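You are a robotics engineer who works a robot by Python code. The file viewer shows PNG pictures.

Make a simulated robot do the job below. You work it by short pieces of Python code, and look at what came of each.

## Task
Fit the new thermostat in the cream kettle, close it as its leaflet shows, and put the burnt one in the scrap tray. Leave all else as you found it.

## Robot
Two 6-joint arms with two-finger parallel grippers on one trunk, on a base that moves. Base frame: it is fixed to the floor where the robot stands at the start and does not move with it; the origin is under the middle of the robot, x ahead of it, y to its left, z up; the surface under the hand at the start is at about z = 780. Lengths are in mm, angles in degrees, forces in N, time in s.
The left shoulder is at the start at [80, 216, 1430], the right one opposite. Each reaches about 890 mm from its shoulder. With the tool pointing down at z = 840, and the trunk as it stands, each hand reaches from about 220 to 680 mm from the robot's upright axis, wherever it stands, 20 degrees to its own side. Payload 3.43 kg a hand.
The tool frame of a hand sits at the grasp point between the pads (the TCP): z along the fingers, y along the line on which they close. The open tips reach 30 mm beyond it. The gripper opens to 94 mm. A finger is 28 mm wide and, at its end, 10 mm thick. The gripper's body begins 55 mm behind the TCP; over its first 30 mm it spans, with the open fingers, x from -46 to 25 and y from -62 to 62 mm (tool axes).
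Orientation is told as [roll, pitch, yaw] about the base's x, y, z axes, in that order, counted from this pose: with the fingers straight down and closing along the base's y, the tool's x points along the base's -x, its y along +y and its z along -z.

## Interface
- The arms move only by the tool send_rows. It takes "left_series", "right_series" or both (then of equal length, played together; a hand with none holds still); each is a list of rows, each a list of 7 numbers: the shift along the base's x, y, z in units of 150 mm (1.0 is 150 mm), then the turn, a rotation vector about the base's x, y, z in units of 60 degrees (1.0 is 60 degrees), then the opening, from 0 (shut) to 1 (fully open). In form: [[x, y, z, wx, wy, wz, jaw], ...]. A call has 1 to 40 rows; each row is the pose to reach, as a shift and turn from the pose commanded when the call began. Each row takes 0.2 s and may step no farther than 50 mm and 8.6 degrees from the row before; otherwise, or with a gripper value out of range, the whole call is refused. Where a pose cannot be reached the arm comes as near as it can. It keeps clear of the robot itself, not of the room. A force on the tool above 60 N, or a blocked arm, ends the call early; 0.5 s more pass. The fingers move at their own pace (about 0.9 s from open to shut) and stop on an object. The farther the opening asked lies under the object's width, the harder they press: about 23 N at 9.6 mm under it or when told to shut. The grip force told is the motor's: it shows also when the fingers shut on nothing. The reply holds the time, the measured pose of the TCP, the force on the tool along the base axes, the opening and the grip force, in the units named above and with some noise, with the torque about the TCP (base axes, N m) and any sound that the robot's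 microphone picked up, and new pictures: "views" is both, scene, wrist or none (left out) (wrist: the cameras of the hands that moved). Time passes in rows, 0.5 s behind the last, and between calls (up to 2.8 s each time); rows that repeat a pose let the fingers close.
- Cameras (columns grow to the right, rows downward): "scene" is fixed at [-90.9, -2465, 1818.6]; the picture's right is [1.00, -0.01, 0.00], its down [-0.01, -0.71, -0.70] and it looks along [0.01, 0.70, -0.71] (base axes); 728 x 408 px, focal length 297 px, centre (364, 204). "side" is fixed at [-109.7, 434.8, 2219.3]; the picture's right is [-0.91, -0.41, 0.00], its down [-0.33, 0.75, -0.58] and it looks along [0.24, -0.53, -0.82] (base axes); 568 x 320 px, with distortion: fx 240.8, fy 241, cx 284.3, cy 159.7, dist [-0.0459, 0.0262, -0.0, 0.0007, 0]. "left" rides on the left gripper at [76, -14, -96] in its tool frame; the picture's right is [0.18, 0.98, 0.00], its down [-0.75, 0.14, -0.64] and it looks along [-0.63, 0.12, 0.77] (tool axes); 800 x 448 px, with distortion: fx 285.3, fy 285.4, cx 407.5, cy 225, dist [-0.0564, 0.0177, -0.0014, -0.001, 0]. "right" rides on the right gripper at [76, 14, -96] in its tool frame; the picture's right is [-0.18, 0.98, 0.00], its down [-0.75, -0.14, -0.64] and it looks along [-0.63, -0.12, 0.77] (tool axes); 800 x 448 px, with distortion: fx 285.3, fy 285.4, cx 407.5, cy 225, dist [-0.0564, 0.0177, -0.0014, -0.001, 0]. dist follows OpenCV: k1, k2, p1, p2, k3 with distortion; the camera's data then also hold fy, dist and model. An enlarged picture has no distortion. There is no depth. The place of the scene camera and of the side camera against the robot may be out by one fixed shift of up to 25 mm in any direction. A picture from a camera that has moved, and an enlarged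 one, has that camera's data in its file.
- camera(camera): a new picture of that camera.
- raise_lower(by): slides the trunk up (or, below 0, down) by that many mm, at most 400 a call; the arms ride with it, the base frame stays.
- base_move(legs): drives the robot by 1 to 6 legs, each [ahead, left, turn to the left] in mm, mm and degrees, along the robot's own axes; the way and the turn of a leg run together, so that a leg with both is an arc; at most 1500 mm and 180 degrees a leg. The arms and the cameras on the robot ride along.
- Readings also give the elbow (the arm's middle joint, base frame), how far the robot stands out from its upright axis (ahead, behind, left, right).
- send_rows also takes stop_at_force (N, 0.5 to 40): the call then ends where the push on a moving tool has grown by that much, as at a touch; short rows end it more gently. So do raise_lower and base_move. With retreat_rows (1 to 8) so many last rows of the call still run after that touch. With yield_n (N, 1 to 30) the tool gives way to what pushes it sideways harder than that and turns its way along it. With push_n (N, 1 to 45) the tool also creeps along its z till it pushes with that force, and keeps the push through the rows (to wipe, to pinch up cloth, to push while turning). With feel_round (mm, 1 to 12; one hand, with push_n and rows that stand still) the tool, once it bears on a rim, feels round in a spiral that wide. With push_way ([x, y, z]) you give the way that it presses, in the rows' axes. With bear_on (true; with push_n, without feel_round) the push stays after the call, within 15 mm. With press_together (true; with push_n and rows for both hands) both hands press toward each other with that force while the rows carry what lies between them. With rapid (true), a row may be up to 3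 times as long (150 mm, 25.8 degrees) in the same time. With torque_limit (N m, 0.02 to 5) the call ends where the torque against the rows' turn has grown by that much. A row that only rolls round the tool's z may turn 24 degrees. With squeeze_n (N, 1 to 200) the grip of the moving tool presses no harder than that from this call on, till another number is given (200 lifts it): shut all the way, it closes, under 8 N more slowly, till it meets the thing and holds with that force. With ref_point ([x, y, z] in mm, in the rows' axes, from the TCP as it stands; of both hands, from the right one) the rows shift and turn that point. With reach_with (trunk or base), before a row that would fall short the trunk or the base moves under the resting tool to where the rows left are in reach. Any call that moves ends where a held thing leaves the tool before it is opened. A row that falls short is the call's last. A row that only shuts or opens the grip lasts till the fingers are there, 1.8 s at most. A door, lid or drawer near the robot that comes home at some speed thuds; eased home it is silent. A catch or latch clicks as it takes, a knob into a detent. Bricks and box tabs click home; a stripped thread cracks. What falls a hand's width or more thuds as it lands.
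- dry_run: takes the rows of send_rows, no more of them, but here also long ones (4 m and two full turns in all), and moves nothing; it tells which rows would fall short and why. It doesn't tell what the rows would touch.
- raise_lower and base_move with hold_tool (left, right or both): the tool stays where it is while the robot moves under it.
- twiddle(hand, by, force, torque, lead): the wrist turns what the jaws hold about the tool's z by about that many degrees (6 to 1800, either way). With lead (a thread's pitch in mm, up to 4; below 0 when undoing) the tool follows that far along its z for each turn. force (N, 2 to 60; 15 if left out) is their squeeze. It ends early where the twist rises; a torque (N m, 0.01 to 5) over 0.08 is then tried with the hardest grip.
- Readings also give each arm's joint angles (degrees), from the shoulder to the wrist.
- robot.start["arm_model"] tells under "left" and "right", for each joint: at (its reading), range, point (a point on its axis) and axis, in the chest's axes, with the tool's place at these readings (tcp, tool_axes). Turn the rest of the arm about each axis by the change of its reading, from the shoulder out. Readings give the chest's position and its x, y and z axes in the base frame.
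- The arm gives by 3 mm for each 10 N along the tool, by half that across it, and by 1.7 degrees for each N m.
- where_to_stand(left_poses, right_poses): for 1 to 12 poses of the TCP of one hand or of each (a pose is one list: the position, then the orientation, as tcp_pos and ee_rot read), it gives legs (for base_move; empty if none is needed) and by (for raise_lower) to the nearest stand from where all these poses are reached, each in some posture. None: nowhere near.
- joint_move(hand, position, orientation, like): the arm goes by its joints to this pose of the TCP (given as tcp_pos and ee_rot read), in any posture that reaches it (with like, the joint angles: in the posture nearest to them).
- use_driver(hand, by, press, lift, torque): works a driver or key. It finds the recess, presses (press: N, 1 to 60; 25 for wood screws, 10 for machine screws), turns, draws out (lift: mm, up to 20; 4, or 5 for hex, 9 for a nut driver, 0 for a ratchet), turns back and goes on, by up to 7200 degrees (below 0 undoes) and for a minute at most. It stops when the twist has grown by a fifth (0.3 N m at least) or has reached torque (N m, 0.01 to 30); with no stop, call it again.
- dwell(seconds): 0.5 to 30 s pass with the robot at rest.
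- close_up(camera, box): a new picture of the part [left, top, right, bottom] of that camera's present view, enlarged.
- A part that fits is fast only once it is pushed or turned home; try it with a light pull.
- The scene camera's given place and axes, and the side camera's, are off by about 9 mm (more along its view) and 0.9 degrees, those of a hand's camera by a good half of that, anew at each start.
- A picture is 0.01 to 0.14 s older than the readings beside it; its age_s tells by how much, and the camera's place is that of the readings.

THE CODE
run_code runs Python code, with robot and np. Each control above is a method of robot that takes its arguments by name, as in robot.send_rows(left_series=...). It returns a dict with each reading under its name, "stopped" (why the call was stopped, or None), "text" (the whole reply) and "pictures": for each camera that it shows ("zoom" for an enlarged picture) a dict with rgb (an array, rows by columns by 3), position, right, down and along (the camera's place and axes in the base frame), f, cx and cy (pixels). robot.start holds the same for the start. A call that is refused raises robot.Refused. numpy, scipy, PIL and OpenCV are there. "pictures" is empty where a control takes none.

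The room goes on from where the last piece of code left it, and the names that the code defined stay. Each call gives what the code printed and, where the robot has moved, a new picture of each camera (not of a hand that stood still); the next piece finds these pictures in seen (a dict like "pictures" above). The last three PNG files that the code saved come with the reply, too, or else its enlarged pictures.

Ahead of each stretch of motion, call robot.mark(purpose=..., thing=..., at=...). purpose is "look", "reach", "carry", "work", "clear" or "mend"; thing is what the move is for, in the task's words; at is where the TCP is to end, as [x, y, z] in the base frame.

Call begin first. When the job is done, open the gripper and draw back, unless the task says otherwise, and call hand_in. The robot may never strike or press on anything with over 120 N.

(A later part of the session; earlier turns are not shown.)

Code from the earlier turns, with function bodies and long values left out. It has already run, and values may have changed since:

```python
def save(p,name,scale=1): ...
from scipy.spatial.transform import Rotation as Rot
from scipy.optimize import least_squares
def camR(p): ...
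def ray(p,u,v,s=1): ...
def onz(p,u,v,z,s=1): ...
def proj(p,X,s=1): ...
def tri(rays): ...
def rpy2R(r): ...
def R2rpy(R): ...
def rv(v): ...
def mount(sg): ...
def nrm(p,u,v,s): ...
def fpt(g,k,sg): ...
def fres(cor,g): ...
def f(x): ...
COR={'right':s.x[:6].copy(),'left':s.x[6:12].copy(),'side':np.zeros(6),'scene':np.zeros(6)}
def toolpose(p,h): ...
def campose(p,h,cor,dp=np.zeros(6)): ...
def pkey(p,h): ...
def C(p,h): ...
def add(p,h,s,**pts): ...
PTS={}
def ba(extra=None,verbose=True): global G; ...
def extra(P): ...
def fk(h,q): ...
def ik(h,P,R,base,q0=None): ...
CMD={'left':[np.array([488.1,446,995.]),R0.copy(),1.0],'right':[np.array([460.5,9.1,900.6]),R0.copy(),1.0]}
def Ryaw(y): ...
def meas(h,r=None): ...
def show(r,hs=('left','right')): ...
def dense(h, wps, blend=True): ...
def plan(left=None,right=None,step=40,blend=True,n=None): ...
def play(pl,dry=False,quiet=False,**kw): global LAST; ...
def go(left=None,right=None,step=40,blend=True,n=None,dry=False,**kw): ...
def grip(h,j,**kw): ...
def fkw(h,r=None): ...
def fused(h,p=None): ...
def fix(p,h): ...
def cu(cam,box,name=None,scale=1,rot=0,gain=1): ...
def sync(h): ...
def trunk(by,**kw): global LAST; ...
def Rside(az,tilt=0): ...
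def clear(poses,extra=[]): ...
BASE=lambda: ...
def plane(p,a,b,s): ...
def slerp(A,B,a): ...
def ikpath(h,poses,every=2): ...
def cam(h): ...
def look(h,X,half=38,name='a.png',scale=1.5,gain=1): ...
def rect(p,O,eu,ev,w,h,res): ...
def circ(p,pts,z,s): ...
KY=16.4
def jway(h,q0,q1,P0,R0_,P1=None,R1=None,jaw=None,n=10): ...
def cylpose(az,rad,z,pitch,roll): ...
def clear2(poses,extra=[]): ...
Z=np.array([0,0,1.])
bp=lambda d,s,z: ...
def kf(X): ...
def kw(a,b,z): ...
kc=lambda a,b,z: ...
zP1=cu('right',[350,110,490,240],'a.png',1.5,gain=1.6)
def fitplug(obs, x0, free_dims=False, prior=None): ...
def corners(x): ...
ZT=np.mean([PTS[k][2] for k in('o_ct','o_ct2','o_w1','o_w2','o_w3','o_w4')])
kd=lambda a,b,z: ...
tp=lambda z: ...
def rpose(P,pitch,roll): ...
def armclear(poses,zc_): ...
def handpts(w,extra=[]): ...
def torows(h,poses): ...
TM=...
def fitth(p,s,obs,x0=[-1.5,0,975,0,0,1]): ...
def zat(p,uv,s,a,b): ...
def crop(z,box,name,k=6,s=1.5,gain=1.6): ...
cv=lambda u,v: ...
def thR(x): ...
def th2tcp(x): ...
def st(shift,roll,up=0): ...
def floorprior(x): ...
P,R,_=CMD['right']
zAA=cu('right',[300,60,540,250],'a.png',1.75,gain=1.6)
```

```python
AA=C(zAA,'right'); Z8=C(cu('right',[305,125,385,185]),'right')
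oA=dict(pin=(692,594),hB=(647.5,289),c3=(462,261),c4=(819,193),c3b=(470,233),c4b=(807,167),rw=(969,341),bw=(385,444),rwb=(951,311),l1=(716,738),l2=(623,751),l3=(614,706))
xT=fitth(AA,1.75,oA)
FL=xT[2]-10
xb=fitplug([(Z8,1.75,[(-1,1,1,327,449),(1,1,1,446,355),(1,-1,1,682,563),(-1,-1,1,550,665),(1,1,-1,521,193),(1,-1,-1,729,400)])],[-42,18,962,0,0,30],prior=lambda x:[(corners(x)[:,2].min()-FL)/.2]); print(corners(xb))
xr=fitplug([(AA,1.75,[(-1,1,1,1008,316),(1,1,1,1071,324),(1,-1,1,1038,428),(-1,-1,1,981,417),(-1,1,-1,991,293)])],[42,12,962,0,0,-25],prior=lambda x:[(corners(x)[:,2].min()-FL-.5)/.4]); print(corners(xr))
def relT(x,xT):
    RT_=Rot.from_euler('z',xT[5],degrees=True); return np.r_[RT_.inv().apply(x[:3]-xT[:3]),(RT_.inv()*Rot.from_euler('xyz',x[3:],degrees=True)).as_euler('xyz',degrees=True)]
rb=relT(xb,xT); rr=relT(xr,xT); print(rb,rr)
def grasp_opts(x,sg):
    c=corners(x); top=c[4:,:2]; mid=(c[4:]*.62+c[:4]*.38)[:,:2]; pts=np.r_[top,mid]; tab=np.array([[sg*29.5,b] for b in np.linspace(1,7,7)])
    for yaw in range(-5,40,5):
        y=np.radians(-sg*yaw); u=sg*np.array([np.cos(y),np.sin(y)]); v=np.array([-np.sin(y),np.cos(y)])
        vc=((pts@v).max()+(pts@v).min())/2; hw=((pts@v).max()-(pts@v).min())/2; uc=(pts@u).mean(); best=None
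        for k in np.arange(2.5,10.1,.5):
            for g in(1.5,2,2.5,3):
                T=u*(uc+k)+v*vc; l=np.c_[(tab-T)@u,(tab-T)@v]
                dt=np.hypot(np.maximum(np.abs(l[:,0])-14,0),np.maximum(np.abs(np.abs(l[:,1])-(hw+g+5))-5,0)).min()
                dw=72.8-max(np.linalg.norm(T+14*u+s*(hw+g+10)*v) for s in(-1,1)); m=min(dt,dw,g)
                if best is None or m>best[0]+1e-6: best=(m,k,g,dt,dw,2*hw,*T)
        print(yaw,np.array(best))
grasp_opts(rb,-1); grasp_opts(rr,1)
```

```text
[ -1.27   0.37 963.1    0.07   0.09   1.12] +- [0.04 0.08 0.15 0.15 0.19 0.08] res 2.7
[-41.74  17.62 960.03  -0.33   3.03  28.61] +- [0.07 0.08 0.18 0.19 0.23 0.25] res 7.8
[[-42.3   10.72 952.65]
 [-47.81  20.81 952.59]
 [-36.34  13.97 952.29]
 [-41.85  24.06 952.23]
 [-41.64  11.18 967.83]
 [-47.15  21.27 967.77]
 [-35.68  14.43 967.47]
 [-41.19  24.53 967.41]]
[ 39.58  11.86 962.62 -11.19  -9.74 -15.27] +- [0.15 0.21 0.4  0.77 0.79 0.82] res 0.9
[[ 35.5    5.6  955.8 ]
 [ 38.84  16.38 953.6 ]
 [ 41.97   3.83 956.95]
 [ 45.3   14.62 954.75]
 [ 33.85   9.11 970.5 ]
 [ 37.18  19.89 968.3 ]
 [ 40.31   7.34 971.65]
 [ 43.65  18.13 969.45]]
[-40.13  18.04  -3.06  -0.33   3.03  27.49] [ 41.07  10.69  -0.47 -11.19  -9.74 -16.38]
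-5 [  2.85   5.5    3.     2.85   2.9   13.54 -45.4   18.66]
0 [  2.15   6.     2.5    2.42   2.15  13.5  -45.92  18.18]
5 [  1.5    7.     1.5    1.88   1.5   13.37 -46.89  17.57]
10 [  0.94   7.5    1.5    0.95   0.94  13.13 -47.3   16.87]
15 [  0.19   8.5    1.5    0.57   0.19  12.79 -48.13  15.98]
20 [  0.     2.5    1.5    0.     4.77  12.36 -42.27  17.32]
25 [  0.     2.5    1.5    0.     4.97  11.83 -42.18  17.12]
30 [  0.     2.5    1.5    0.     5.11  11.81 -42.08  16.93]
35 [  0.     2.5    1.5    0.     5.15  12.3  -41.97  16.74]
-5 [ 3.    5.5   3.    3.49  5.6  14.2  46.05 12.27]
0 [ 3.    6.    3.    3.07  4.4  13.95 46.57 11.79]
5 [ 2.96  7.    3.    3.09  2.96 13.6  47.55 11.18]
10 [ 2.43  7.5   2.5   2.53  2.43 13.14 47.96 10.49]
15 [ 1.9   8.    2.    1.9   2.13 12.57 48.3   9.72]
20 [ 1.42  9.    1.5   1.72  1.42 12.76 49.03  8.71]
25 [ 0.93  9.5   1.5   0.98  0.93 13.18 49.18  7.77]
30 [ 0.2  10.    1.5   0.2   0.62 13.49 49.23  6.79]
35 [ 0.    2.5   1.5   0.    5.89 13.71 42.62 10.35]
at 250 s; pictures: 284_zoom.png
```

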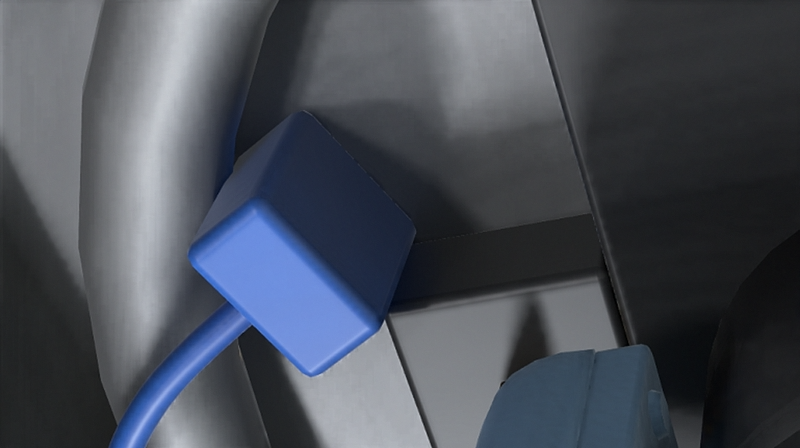

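```python
P,R,_=CMD['right']; TRUE=fused('right')[0]
CMD['right'][0]=TRUE+kd(-.3,0,.9); P=CMD['right'][0]
TY=KY+1.12; TO=kw(xT[0],xT[1],0); ta=Ryaw(TY)@[-1,0,0]; tb_=Ryaw(TY)@[0,1,0]
tw_=lambda a,b,z:TO+ta*a+tb_*b+Z*z
td=lambda a,b,z:ta*a+tb_*b+Z*z
robot.mark(purpose='clear',thing='new thermostat',at=(P+Z*20).tolist())
r=play({'right':[(P,R,.42)]*2+[(P+Z*2,R,.42),(P+Z*10,R,.42),(P+Z*18,R,.42)]},quiet=True)
robot.mark(purpose='reach',thing='blue plug',at=tw_(-46.4,17.8,994).tolist())
r=go(right=[(tw_(-42,16,1026),Ryaw(TY),.2),(tw_(-46.4,17.8,1015),Ryaw(TY+3),.2)],step=46,blend=8)
print(kf(fused('right')[0]))
zAB=cu('right',[340,110,500,250],'a.png',1.75,gain=1.8)
```

```text
t 254.8 stopped None chest [170.1, -117.9, 1506.6] base [171.0, -118.2, 7.7]
right [650.3, -183.4, 1014.9] [0.1, -0.3, 20.5] F [0.6, 0.0, -0.2] T [0.01, 0.02, 0.02] w 20.0 g 0.0 q [-12.5, 7.4, 0.0, 101.8, 0.1, -108.8, -0.1]
  > right joints allow a turn about the tool's z of: [170.0, -170.0]
[ -49.41   16.45 1015.84]
at 255 s; pictures: scene, right, side, a.png
```

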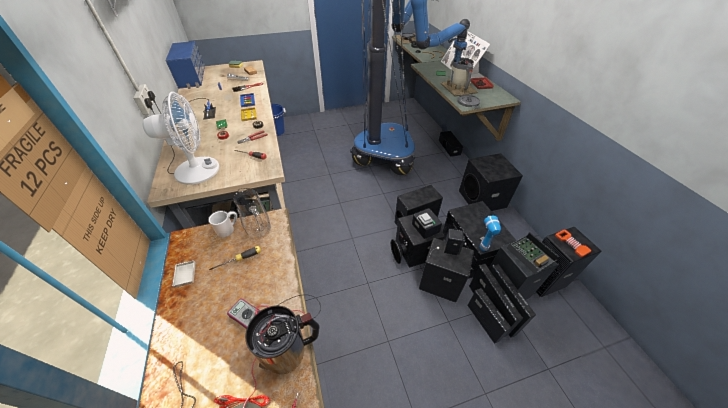

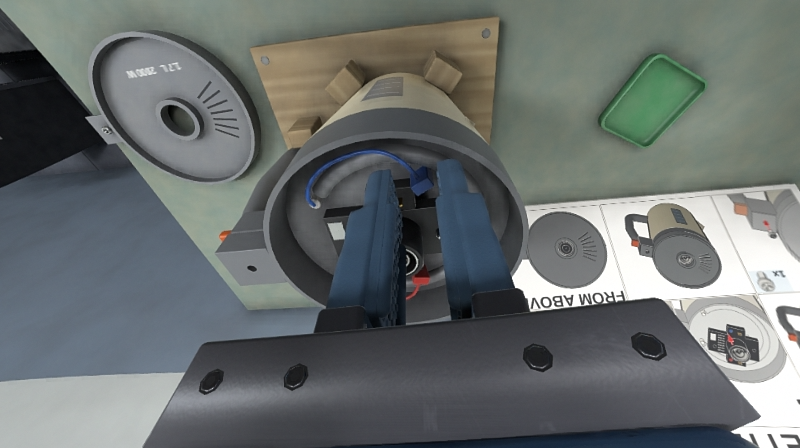

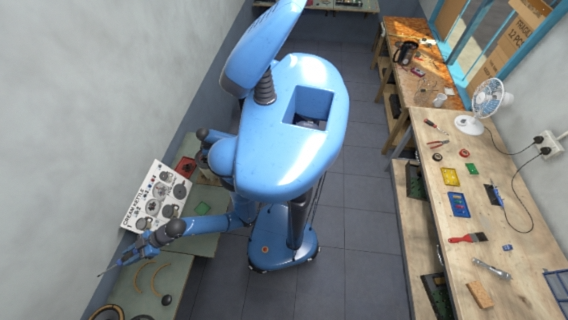

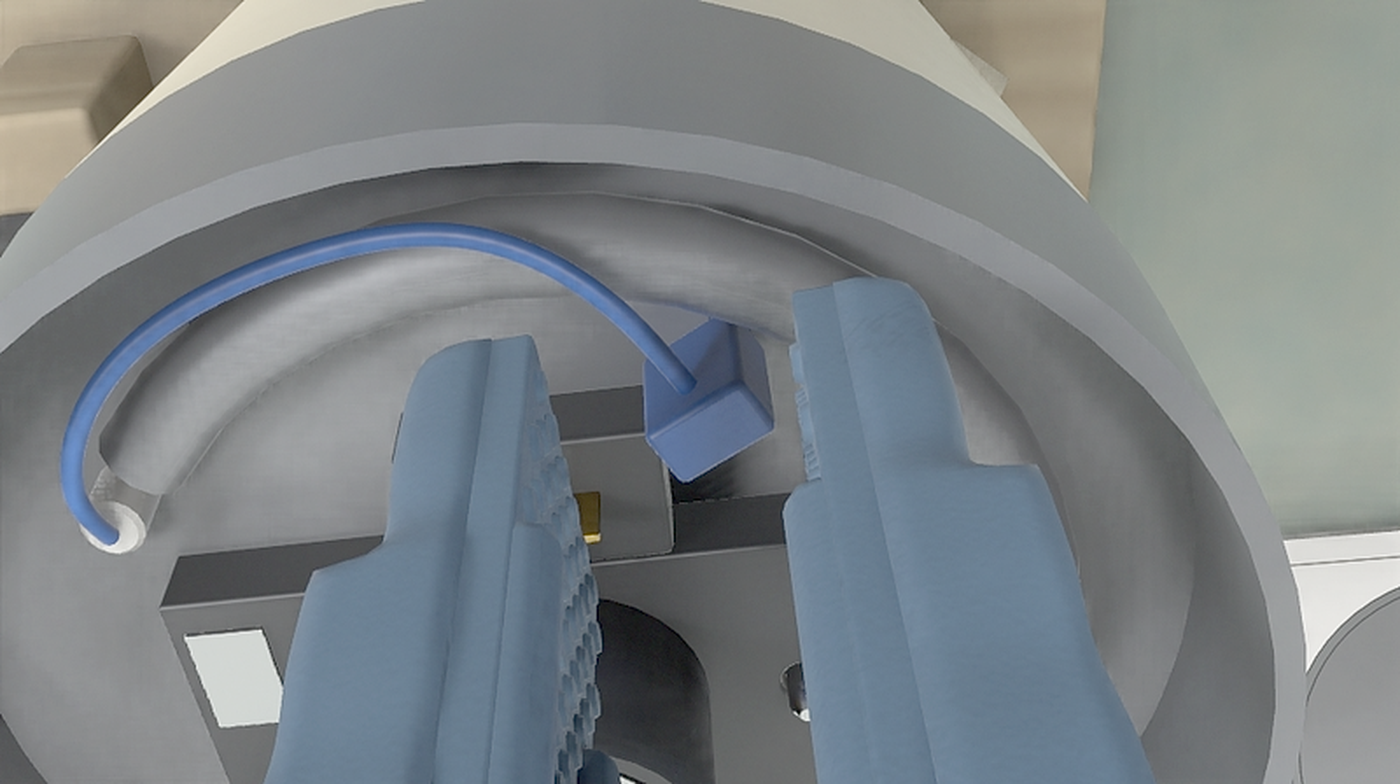

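```python
Tx=np.array([ta,tb_,Z]).T; TOZ=TO+Z*xT[2]
tf=lambda X:Tx.T@(np.array(X)-TOZ)
oc=kw(*np.r_[kf(PTS['o_pin'])[:2],ZT])
TM.update(c2=[-19.7,-43.8,-.1],c2b=[-19.7,-43.8,-9.7],c1=[19.7,-43.8,-.1],bwr=[-20.2,13.7,-.1],bw1=[-35.7,-13.7,-.2],rw1=[35.7,-13.7,-.2],btb=[-29.4,7.1,0],btt=[-28.6,7.1,8],btb0=[-29.4,.9,0],btt0=[-28.6,.9,8],rtb=[28.6,7.1,0],rtb0=[28.6,.9,0],rtt=[29.4,7.1,8],rtt0=[29.4,.9,8],post=Tx.T@(PTS['o_post']-oc),pB=[0,27,5.7],pA=[10,-34,5.7])
def resect(z,s,obs,h='right'):
    p=dict(z); o,R=campose(z,h,COR); p.update(position=o,right=R[:,0],down=R[:,1],along=R[:,2])
    def f(x):
        q=dict(p); q['position']=o+x
        return np.r_[np.concatenate([proj(q,TOZ+Tx@np.array(TM[k]),s)-uv for k,uv in obs.items()])/2,x/.8]
    s_=least_squares(f,np.zeros(3)); p['position']=o+s_.x; t,Rt=toolpose(z,h); p['tcp']=t+s_.x; p['Rt']=Rt
    print('tcp in part frame',tf(p['tcp']),'shift',Tx.T@s_.x,'res',np.abs(s_.fun[:-3]).max().round(1)*2); return p
AB=resect(zAB,1.75,dict(c2=(160,609),c2b=(179,558),l3=(264,628),l2=(184,636),l1=(218,727),bwr=(676,554),btb=(600,491),btt=(602,540),post=(114,527)))
xb=fitplug([(Z8,1.75,[(-1,1,1,329,449),(1,1,1,446,355),(1,-1,1,680,563),(-1,-1,1,550,663),(1,1,-1,521,195),(1,-1,-1,727,400)]),(AB,1.75,[(-1,-1,-1,642,367),(-1,1,-1,722,315),(-1,-1,1,644,441),(-1,1,1,741,385),(1,1,1,776,427),(1,-1,1,682,485),(1,1,-1,766,350)])],[-42,18,962,0,0,30]); rb=relT(xb,xT); print(rb,corners(rb))
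grasp_opts(rb,-1)
```

```text
tcp in part frame [-47.36  17.26  51.82] shift [ 0.46  0.24 -0.92] res 4.6
[-40.84  18.66 962.47  -0.78   3.28  28.95] +- [0.03 0.03 0.06 0.16 0.2  0.21] res 9.9
[-39.21  19.06  -0.62  -0.78   3.28  27.83] [[-39.86  12.1   -7.94]
 [-45.23  22.26  -8.09]
 [-33.85  15.27  -8.33]
 [-39.23  25.43  -8.48]
 [-39.18  12.69   7.24]
 [-44.56  22.85   7.08]
 [-33.18  15.86   6.85]
 [-38.56  26.02   6.69]]
-5 [  2.53   6.     3.     2.53   2.6   13.58 -44.97  19.77]
0 [  2.     6.5    2.     2.     2.19  13.56 -45.5   19.24]
5 [  1.35   7.5    1.5    1.46   1.35  13.43 -46.47  18.59]
10 [  0.53   8.     1.5    0.53   0.85  13.2  -46.88  17.85]
15 [  0.18   9.     1.5    0.21   0.18  12.87 -47.69  16.91]
20 [  0.     2.5    1.5    0.     5.1   12.44 -41.35  18.39]
25 [  0.     2.5    1.5    0.     5.34  11.91 -41.26  18.19]
30 [  0.     2.5    1.5    0.     5.55  11.81 -41.16  17.99]
35 [  0.     2.5    1.5    0.     5.64  12.29 -41.05  17.81]
at 255 s; pictures: none, as the robot has not moved
```

```python
P=CMD['right'][0]+td(1.5,1.3,0); R=Ryaw(TY+1)
r=play({'right':[(P-Z*dz,R,.2) for dz in(1.5,5,9,13,16,18,19.5,20.3,20.8)]},stop_at_force=2.5)
print(tf(fused('right')[0]))
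zAC=cu('right',[340,110,500,250],'a.png',1.75,gain=1.8)
```

```text
t 256.8 stopped None chest [170.1, -117.9, 1506.6] base [171.0, -118.2, 7.7]
right [651.9, -181.7, 994.5] [0.1, -0.3, 18.6] F [-0.7, -0.3, -0.4] T [-0.01, 0.01, 0.02] w 19.9 g 0.6 q [-12.6, 7.1, 0.0, 98.3, 0.1, -105.1, 1.9]
  > right joints allow a turn about the tool's z of: [170.0, -170.0]
[-45.85  17.77  31.93]
at 257 s; pictures: scene, right, side, a.png
```

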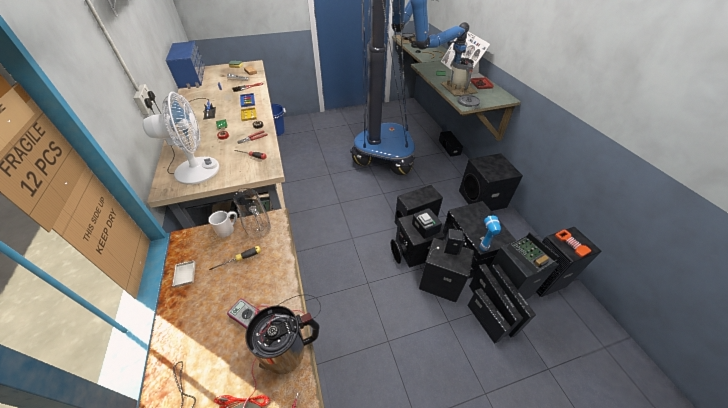

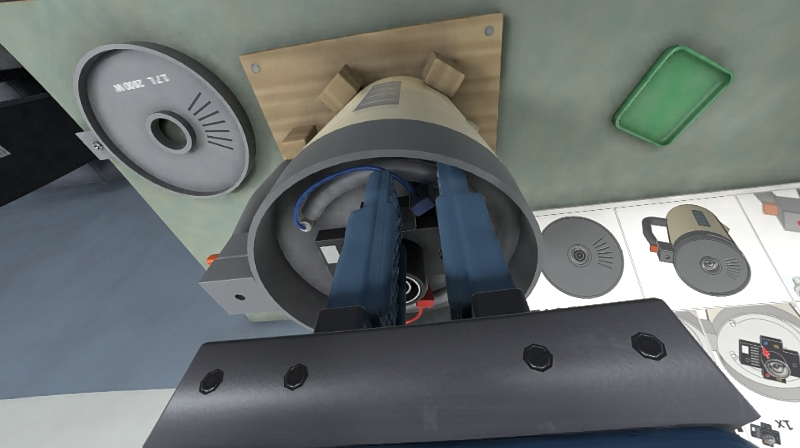

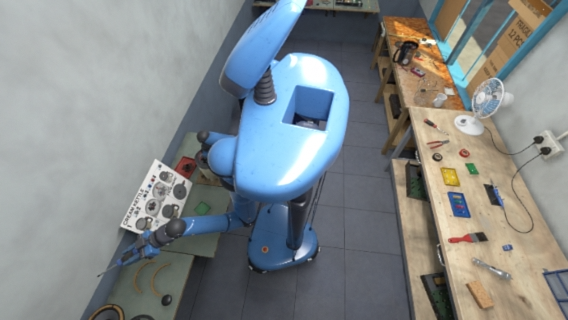

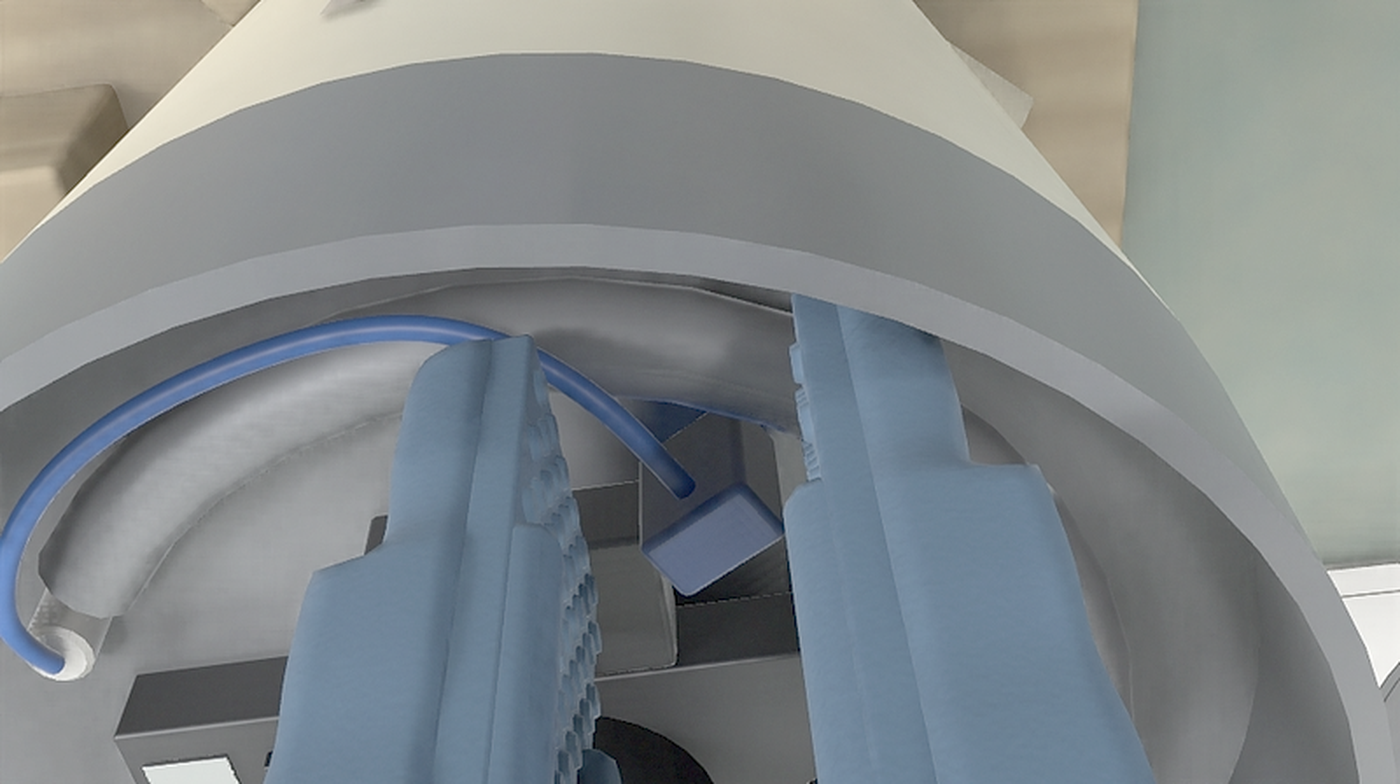

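```python
AC=resect(zAC,1.75,dict(c2=(113,738),c2b=(136,675),l3=(227,757),l2=(142,767),bwr=(679,665),post=(61,653)))
P,R,_=CMD['right']; P=P+td(0,.5,-.3)
r=play({'right':[(P,R,0)]*5}); print(tf(fused('right')[0]))
zAD=cu('right',[370,140,470,240],'a.png',1.75,gain=2)
robot.mark(purpose='carry',thing='blue plug, onto its tab',at=tw_(-35,7,42+xT[2]).tolist())
r=play({'right':[(P+Z*dz,R,0) for dz in(2,6,11,16,20,21.5)]},stop_at_force=12); print(tf(fused('right')[0]))
zAE=cu('right',[370,140,470,240],'b.png',1.75,gain=2)
```

```text
tcp in part frame [-45.22  17.97  30.93] shift [ 0.63  0.19 -1.  ] res 2.8
t 258.4 stopped None chest [170.1, -117.8, 1506.6] base [171.0, -118.2, 7.7]
right [652.2, -180.3, 994.1] [0.1, -0.2, 18.7] F [0.1, -0.1, 0.9] T [0.0, 0.02, 0.02] w 12.0 g 22.7 q [-12.7, 7.2, 0.0, 98.2, 0.1, -105.1, 2.0]
  > left_mean force: [-0.01, -0.01, -0.98]
  > right_mean force: [-0.34, 0.32, 0.63]
  > right joints allow a turn about the tool's z of: [170.0, -170.0]
[-45.33  18.89  31.74]
t 260.0 stopped None chest [170.4, -118.0, 1506.6] base [171.0, -118.2, 7.7]
right [652.2, -178.5, 1015.2] [0.0, -0.3, 18.7] F [0.8, 0.0, -0.6] T [-0.06, 0.01, 0.01] w 12.0 g 23.1 q [-13.0, 7.7, 0.0, 101.3, 0.0, -108.7, 2.2]
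  > right joints allow a turn about the tool's z of: [170.0, -170.0]
[-45.22  20.56  52.67]
at 260 s; pictures: scene, right, side, a.png, b.png
```

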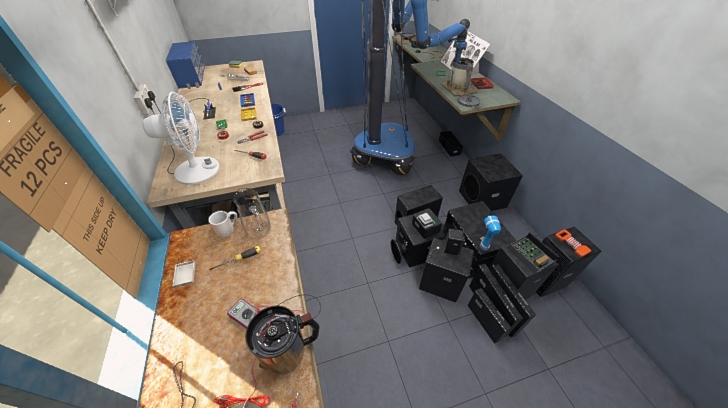

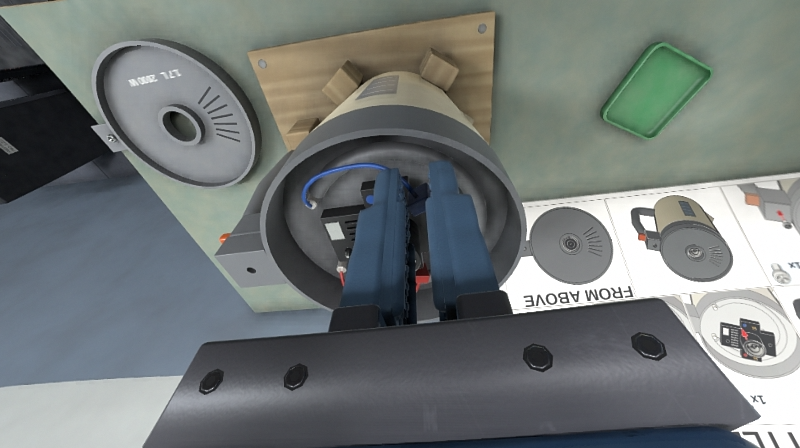

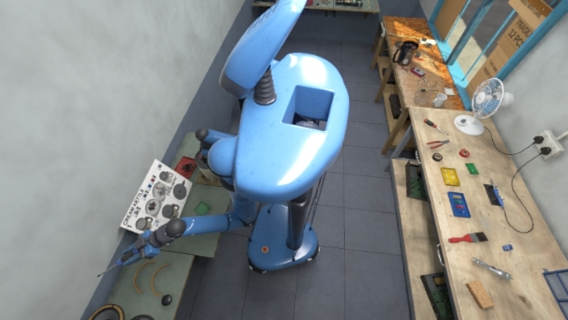

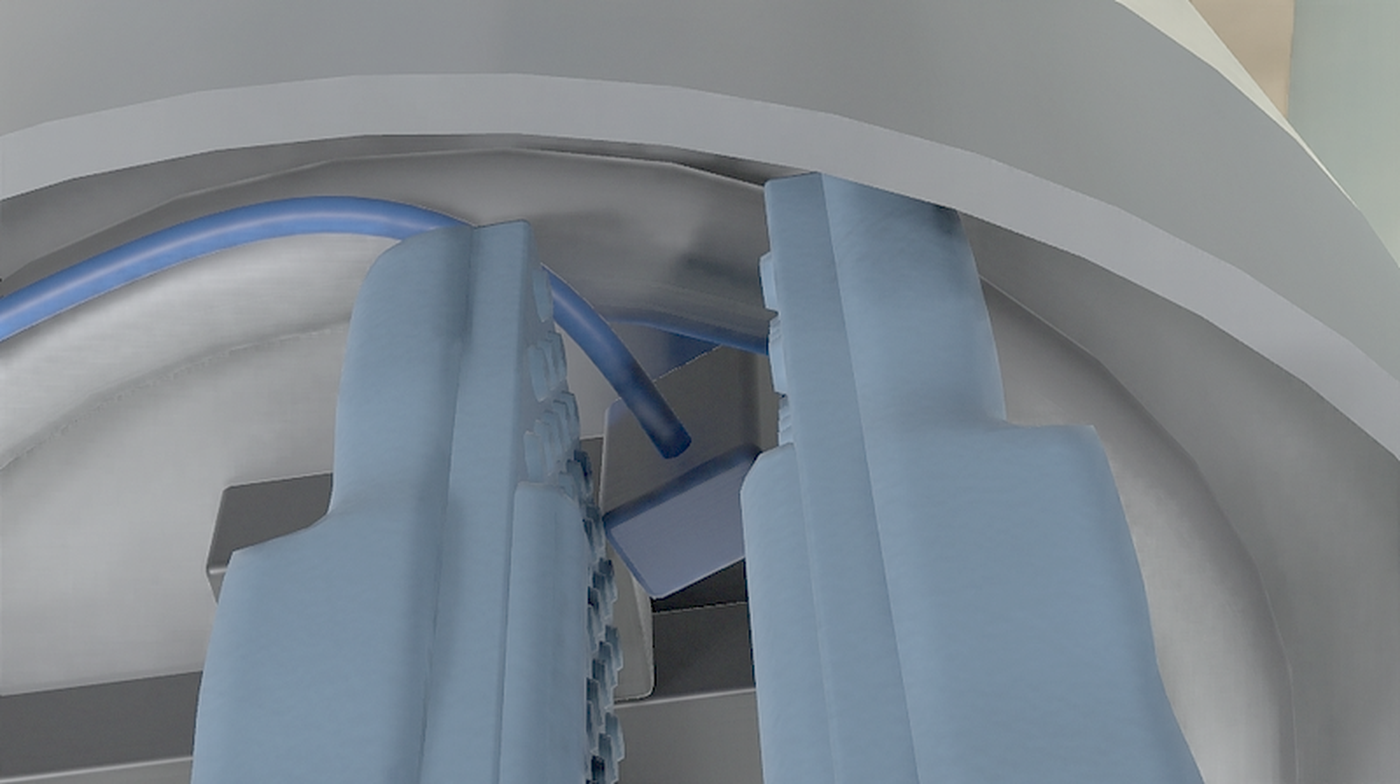

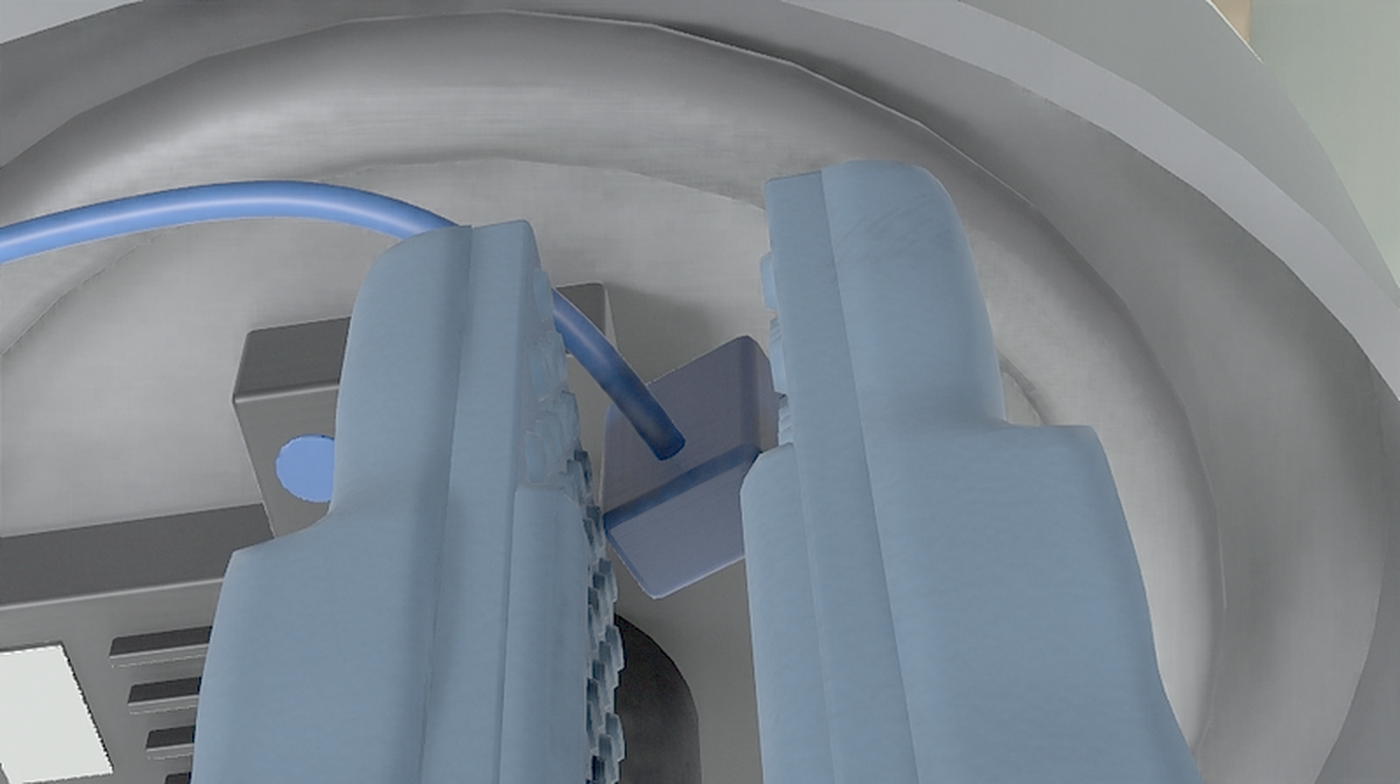

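```python
PD=np.array([6.8,11.55,15.4])
oAB=[(-1,-1,-1,642,367),(-1,1,-1,724,314),(-1,-1,1,643,441),(-1,1,1,741,385),(1,1,1,776,427),(1,-1,1,682,485)]
oAC=[(-1,-1,-1,638,456),(-1,-1,1,639,546),(-1,1,1,741,485),(1,1,1,786,532),(1,-1,1,686,599)]
oZ8=[(-1,1,1,329,449),(1,1,1,446,358),(1,-1,1,680,563),(-1,-1,1,550,663),(1,1,-1,521,195),(1,-1,-1,727,400)]
for o in([(AB,1.75,oAB)],[(AC,1.75,oAC)],[(Z8,1.75,oZ8)],[(AC,1.75,oAC),(AB,1.75,oAB),(Z8,1.75,oZ8)]): print(relT(fitplug(o,[-42,18,962,0,0,30]),xT))
TM['bw1b']=[-35.7,-13.7,-9.7]
AD=resect(zAD,1.75,dict(bwr=(654,695),bw1=(205,571),bw1b=(223,487)))
AE=resect(zAE,1.75,dict(bw1=(231,402),bw1b=(246,331),bwb=(604,282),l3=(62,644),l4=(113,773),bd=(314,468)))
oAE=[(-1,-1,-1,606,404),(-1,1,-1,749,333),(-1,-1,1,602,523),(-1,1,1,752,451),(1,-1,1,653,601)]
print(relT(fitplug([(AD,1.75,oAE)],[-42,18,962,0,0,20]),xT))
def inhand(p,x): return p['Rt'].T@(kw(*x[:3])-p['tcp']),p['Rt'].T@thR(x)
for zc_ in(-2.3,-1):
    x=fitplug([(AD,1.75,oAE)],[-42,18,962,0,0,20],prior=lambda x:[(x[2]-xT[2]-zc_)/.1]); print(relT(x,xT),inhand(AD,x)[0])
```

```text
[-34.23  18.43 952.38  -2.23   0.47  29.01] +- [0.83 0.08 1.37 0.58 0.72 0.73] res 2.1
[-32.6   18.7  -10.71  -2.23   0.47  27.89]
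[-36.94  18.72 956.53   0.17  -0.38  30.74] +- [0.86 0.11 1.21 0.59 0.76 0.73] res 2.4
[-35.3   19.04  -6.57   0.17  -0.38  29.63]
[-43.86  14.94 953.95  -0.29   1.98  28.86] +- [0.16 0.21 0.46 0.2  0.26 0.26] res 5.1
[-42.29  15.4   -9.14  -0.29   1.98  27.75]
[-40.92  18.57 962.16  -0.73   2.92  29.19] +- [0.03 0.03 0.05 0.15 0.19 0.19] res 11.3
[-39.29  18.97  -0.93  -0.73   2.92  28.07]
tcp in part frame [-45.04  19.18  30.85] shift [ 0.29  0.28 -0.89] res 2.4
tcp in part frame [-45.58  20.32  52.18] shift [-0.36 -0.24 -0.49] res 3.8
[-34.06  18.84 953.51   0.38  -2.98  23.28] +- [0.57 0.07 0.83 0.38 0.46 0.5 ] res 1.9
[-32.42  19.1   -9.59   0.38  -2.98  22.17]
[-38.93  19.25 960.67  -0.18  -4.8   23.54] +- [0.09 0.05 0.1  0.35 0.38 0.46] res 4.8
[-37.28  19.61  -2.42  -0.18  -4.8   22.42] [-7.6   0.22 33.32]
[-39.79  19.32 961.94  -0.29  -5.13  23.58] +- [0.09 0.05 0.1  0.34 0.38 0.45] res 5.4
[-38.14  19.7   -1.15  -0.29  -5.13  22.46] [-6.75  0.33 32.04]
at 260 s; pictures: none, as the robot has not moved
```

```python
BH=np.array([-7.1,.15,40.3]); RB=Ryaw(TY-21.1)
tgt=TOZ+td(-29,4,10.7)-RB@BH; print(tf(tgt))
Rerr=AE['Rt']@CMD['right'][1].T
r=go(right=[(CMD['right'][0]+tgt-AE['tcp'],Rerr.T@RB,0)],n=6); print(tf(fused('right')[0]))
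zAF=cu('right',[370,140,470,240],'a.png',1.75,gain=2); zAG=cu('right',[320,120,520,290],'b.png',1.75,gain=2)
```

```text
[-35.68   6.42  51.  ]
t 261.5 stopped None chest [170.3, -117.9, 1506.6] base [170.9, -118.2, 7.7]
right [665.4, -189.3, 1012.9] [-0.1, -0.2, -3.8] F [-0.6, -0.2, -0.4] T [-0.01, 0.0, -0.01] w 12.0 g 22.5 q [-10.7, 9.3, 0.0, 99.0, 0.0, -108.2, 22.4]
  > right joints allow a turn about the tool's z of: [150.0, -190.0]
[-35.31   5.21  51.26]
at 262 s; pictures: scene, right, side, a.png, b.png
```

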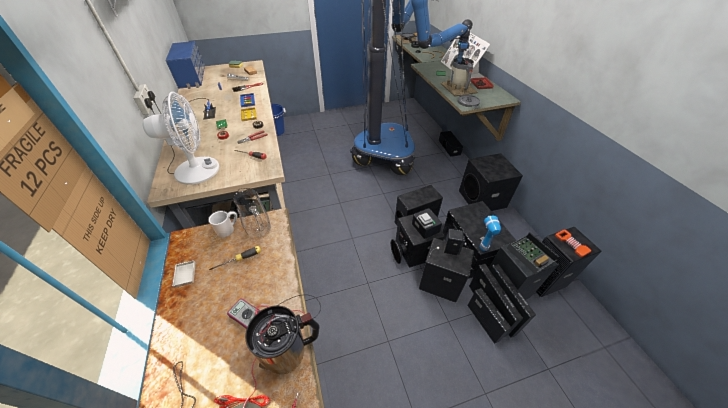

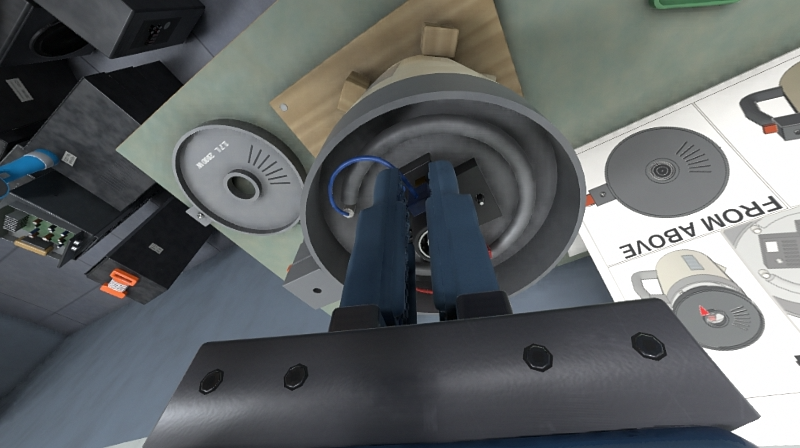

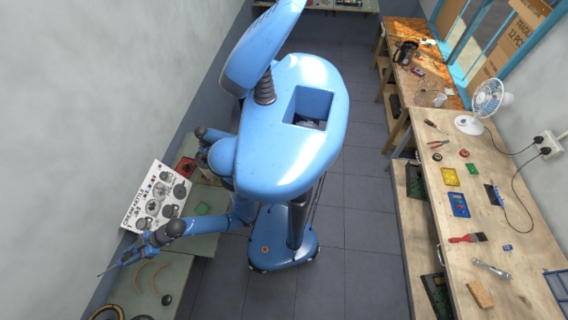

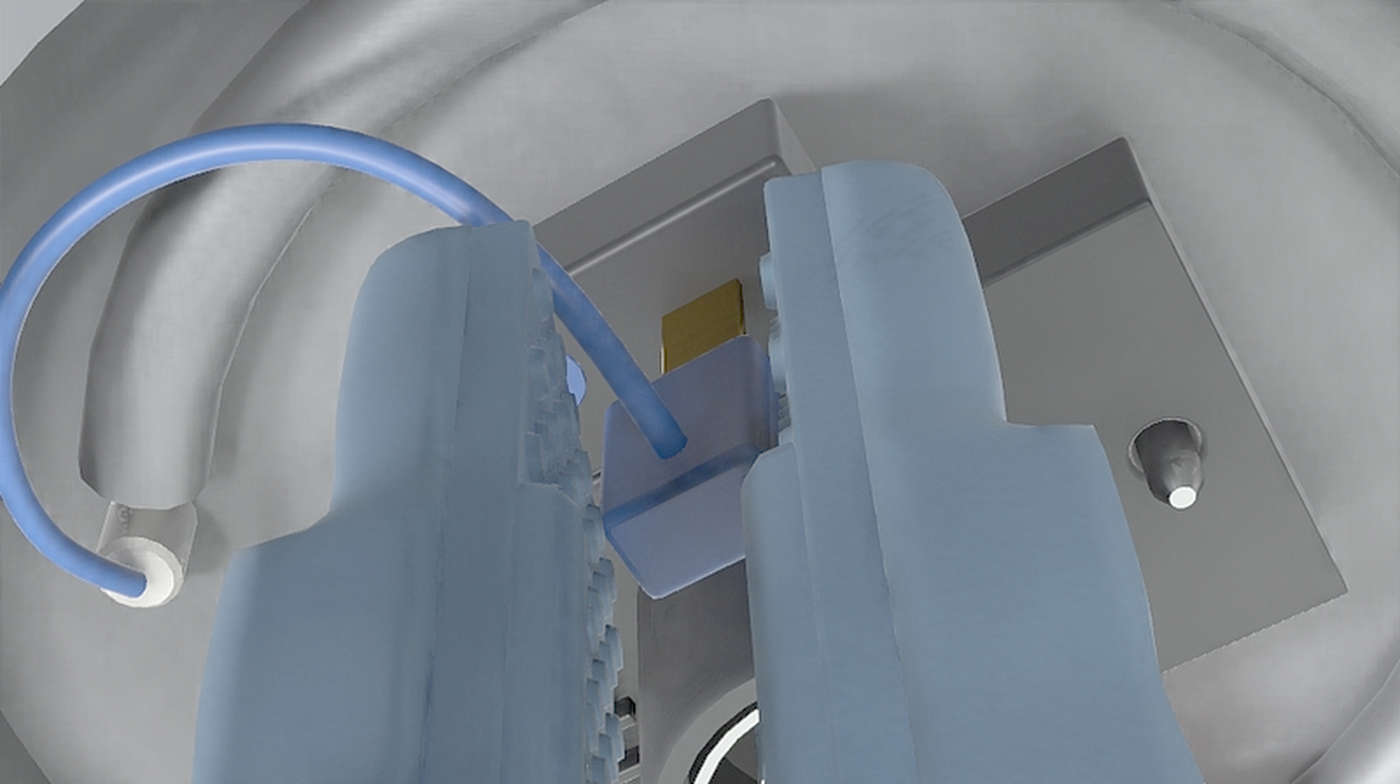

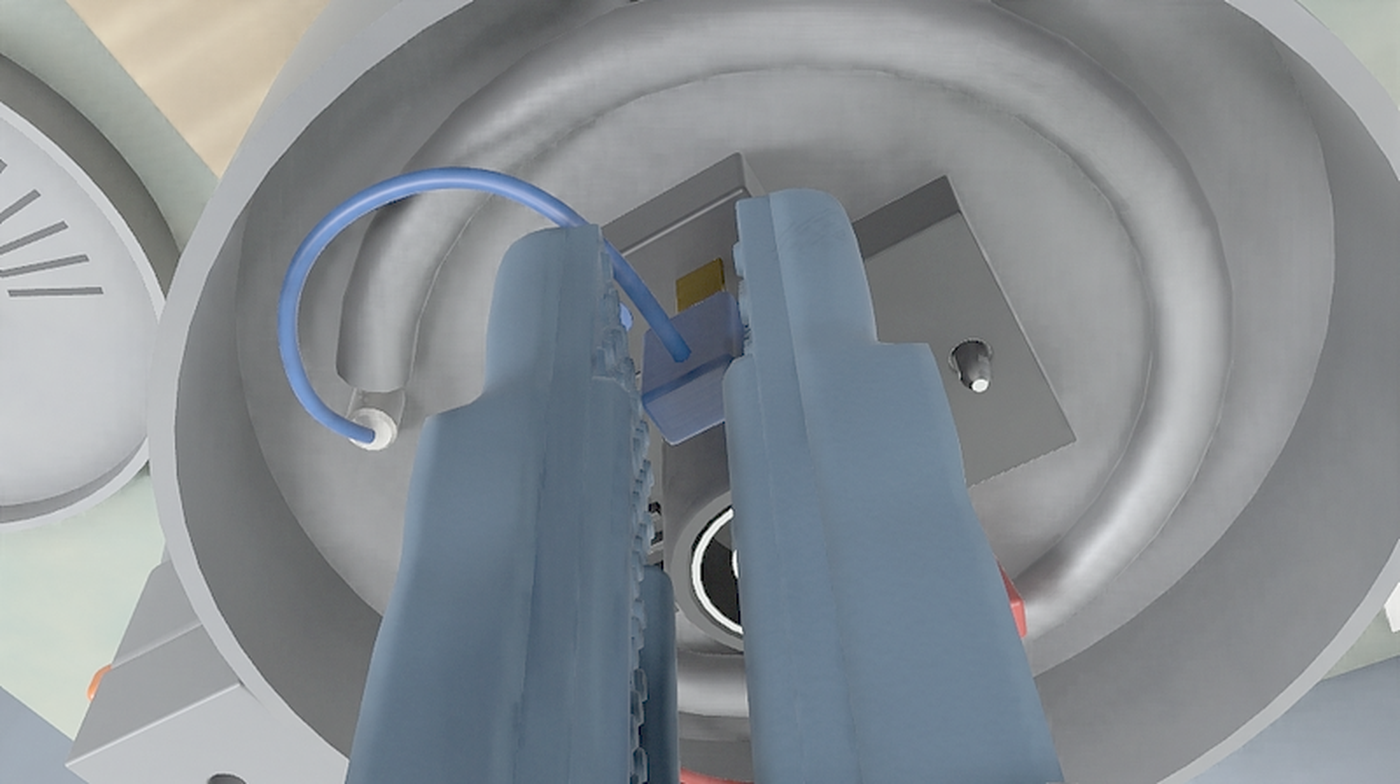

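```python
AF=resect(zAF,1.75,dict(bwb=(771,98),c3b=(1124,136),c3=(1151,200),c4=(1349,591),hB=(1167,447),pB=(1182,497),post=(142,571),btb=(738,279),btb0=(662,316)))
print('plug bottom',tf(AF['tcp']+AF['Rt']@BH))
print('tab base',tf(onz(AF,738,279,xT[2],1.75)),tf(onz(AF,662,316,xT[2],1.75)))
zb0=(AF['tcp']+AF['Rt']@BH)[2]
e=[tf(onz(AF,*uv,zb0+.2,1.75)) for uv in[(606,404),(749,333)]]; print('outer bottom edge',e,np.degrees(np.arctan2(e[0][0]-e[1][0],e[1][1]-e[0][1])))
print('top',[tf(onz(AF,*uv,zb0+15.2,1.75)) for uv in[(602,523),(752,451),(653,601)]])
P1r=resect(zP1,1.5,dict(post=(110,505),bwb=(683,314),c2b=(178,533),c2=(161,585),bwr=(712,497)))
print('as plugged: bottom',[tf(onz(P1r,*uv,xT[2]+.2,1.5)) for uv in[(535,426),(655,407)]],'top',[tf(onz(P1r,*uv,xT[2]+15.2,1.5)) for uv in[(534,523),(668,503),(548,579)]])
```

```text
tcp in part frame [-35.1    5.27  51.16] shift [ 0.21  0.06 -0.1 ] res 3.4
plug bottom [-28.37   2.79  10.87]
tab base [-29.21   6.94   0.  ] [-29.42   0.9    0.  ]
outer bottom edge [array([-31.36,  -2.57,  11.07]), array([-31.16,   8.27,  11.07])] -1.0340726722530305
top [array([-32.43,  -2.21,  26.07]), array([-32.27,   8.24,  26.07]), array([-25.55,  -2.65,  26.07])]
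tcp in part frame [-33.08   3.48  31.78] shift [ 0.96  0.15 -0.43] res 3.0
as plugged: bottom [array([-31.99,  -1.73,   0.2 ]), array([-31.87,   9.8 ,   0.2 ])] top [array([-31.71,  -1.9 ,  15.2 ]), array([-31.58,   9.91,  15.2 ]), array([-25.27,  -1.88,  15.2 ])]
at 262 s; pictures: none, as the robot has not moved
```

```python
P,R,_=CMD['right']; piv=P+R@BH+td(-.65,1.1,0); R=rv(tb_*2.5+Z*.4)@R; P=piv-R@BH
robot.mark(purpose='work',thing='blue plug (push onto its tab)',at=(P-Z*11).tolist())
r=play({'right':[(P-Z*dz,R,0) for dz in(0.3,1,2,3,4,5.5,7,8.5,10,11)]},stop_at_force=4); print(tf(fused('right')[0]))
zAH=cu('right',[370,140,470,240],'a.png',1.75,gain=2)
```

```text
(CMD reset to measured)
t 264.3 stopped stopped in row 10 (right hand): the force on the tool changed by as much as was asked; the commanded pose now lies on the row's line, as far along as the tool got chest [170.1, -117.9, 1506.5] base [171.0, -118.2, 7.7]
right [665.4, -188.3, 1004.0] [-0.7, 2.2, -3.2] F [-1.1, 0.3, 1.1] T [-0.01, 0.06, 0.04] w 12.0 g 22.7 q [-10.8, 10.4, 0.0, 95.8, 0.2, -108.6, 22.0]
  > right joints allow a turn about the tool's z of: [150.0, -190.0]
  > heard: snap
  > stopped in row 10 (right hand): the force on the tool changed by as much as was asked; the commanded pose now lies on the row's line, as far along as the tool got
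[-34.91   6.75  41.76]
at 264 s; pictures: scene, right, side, a.png
```

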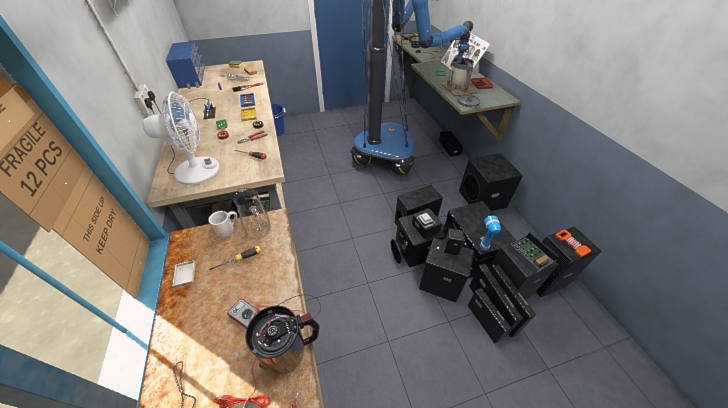

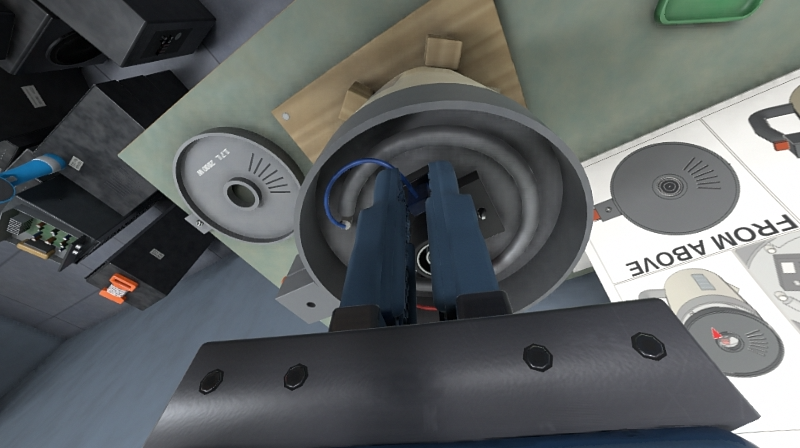

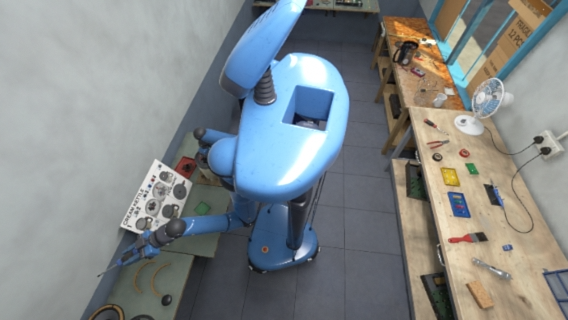

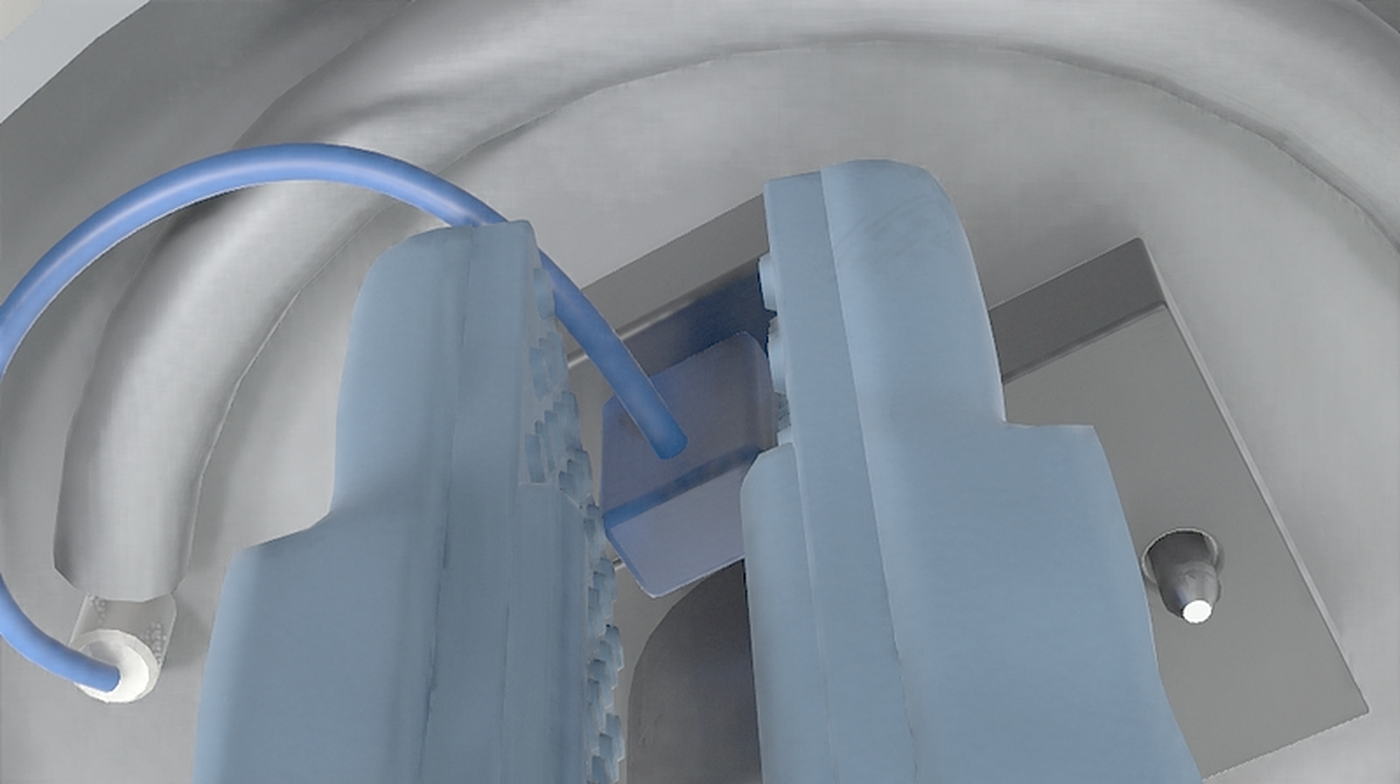

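```python
Rk=CMD['right'][1]; sync('right'); CMD['right'][1]=Rk; P,R,_=CMD['right']
r=play({'right':[(P+Z*dz,R,0) for dz in(-1.2,-2.4,-2.4,-1,.5,1.3,1.3,1.3,1.3)]}); print(tf(fused('right')[0]))
zAI=cu('right',[370,140,470,240],'a.png',1.75,gain=2)
```

```text
sync right [ 665.61 -188.18 1004.86] [-0.73  2.24 -3.26] | meas [ 665.4 -188.3 1004. ] fk [ 665.57 -188.96 1005.23]
t 266.1 stopped None chest [170.2, -117.8, 1506.6] base [171.0, -118.2, 7.7]
right [665.6, -188.5, 1006.1] [-0.6, 2.2, -3.3] F [-0.2, -0.2, 0.0] T [-0.01, 0.02, 0.0] w 12.0 g 23.1 q [-10.8, 10.5, 0.0, 96.1, 0.3, -108.9, 22.1]
  > left_mean force: [0.02, 0.07, -0.63]
  > right_mean force: [-0.32, -0.15, 0.07]
  > right joints allow a turn about the tool's z of: [150.0, -190.0]
  > heard: pop
[-34.5    6.76  44.05]
at 266 s; pictures: scene, side, a.png
```

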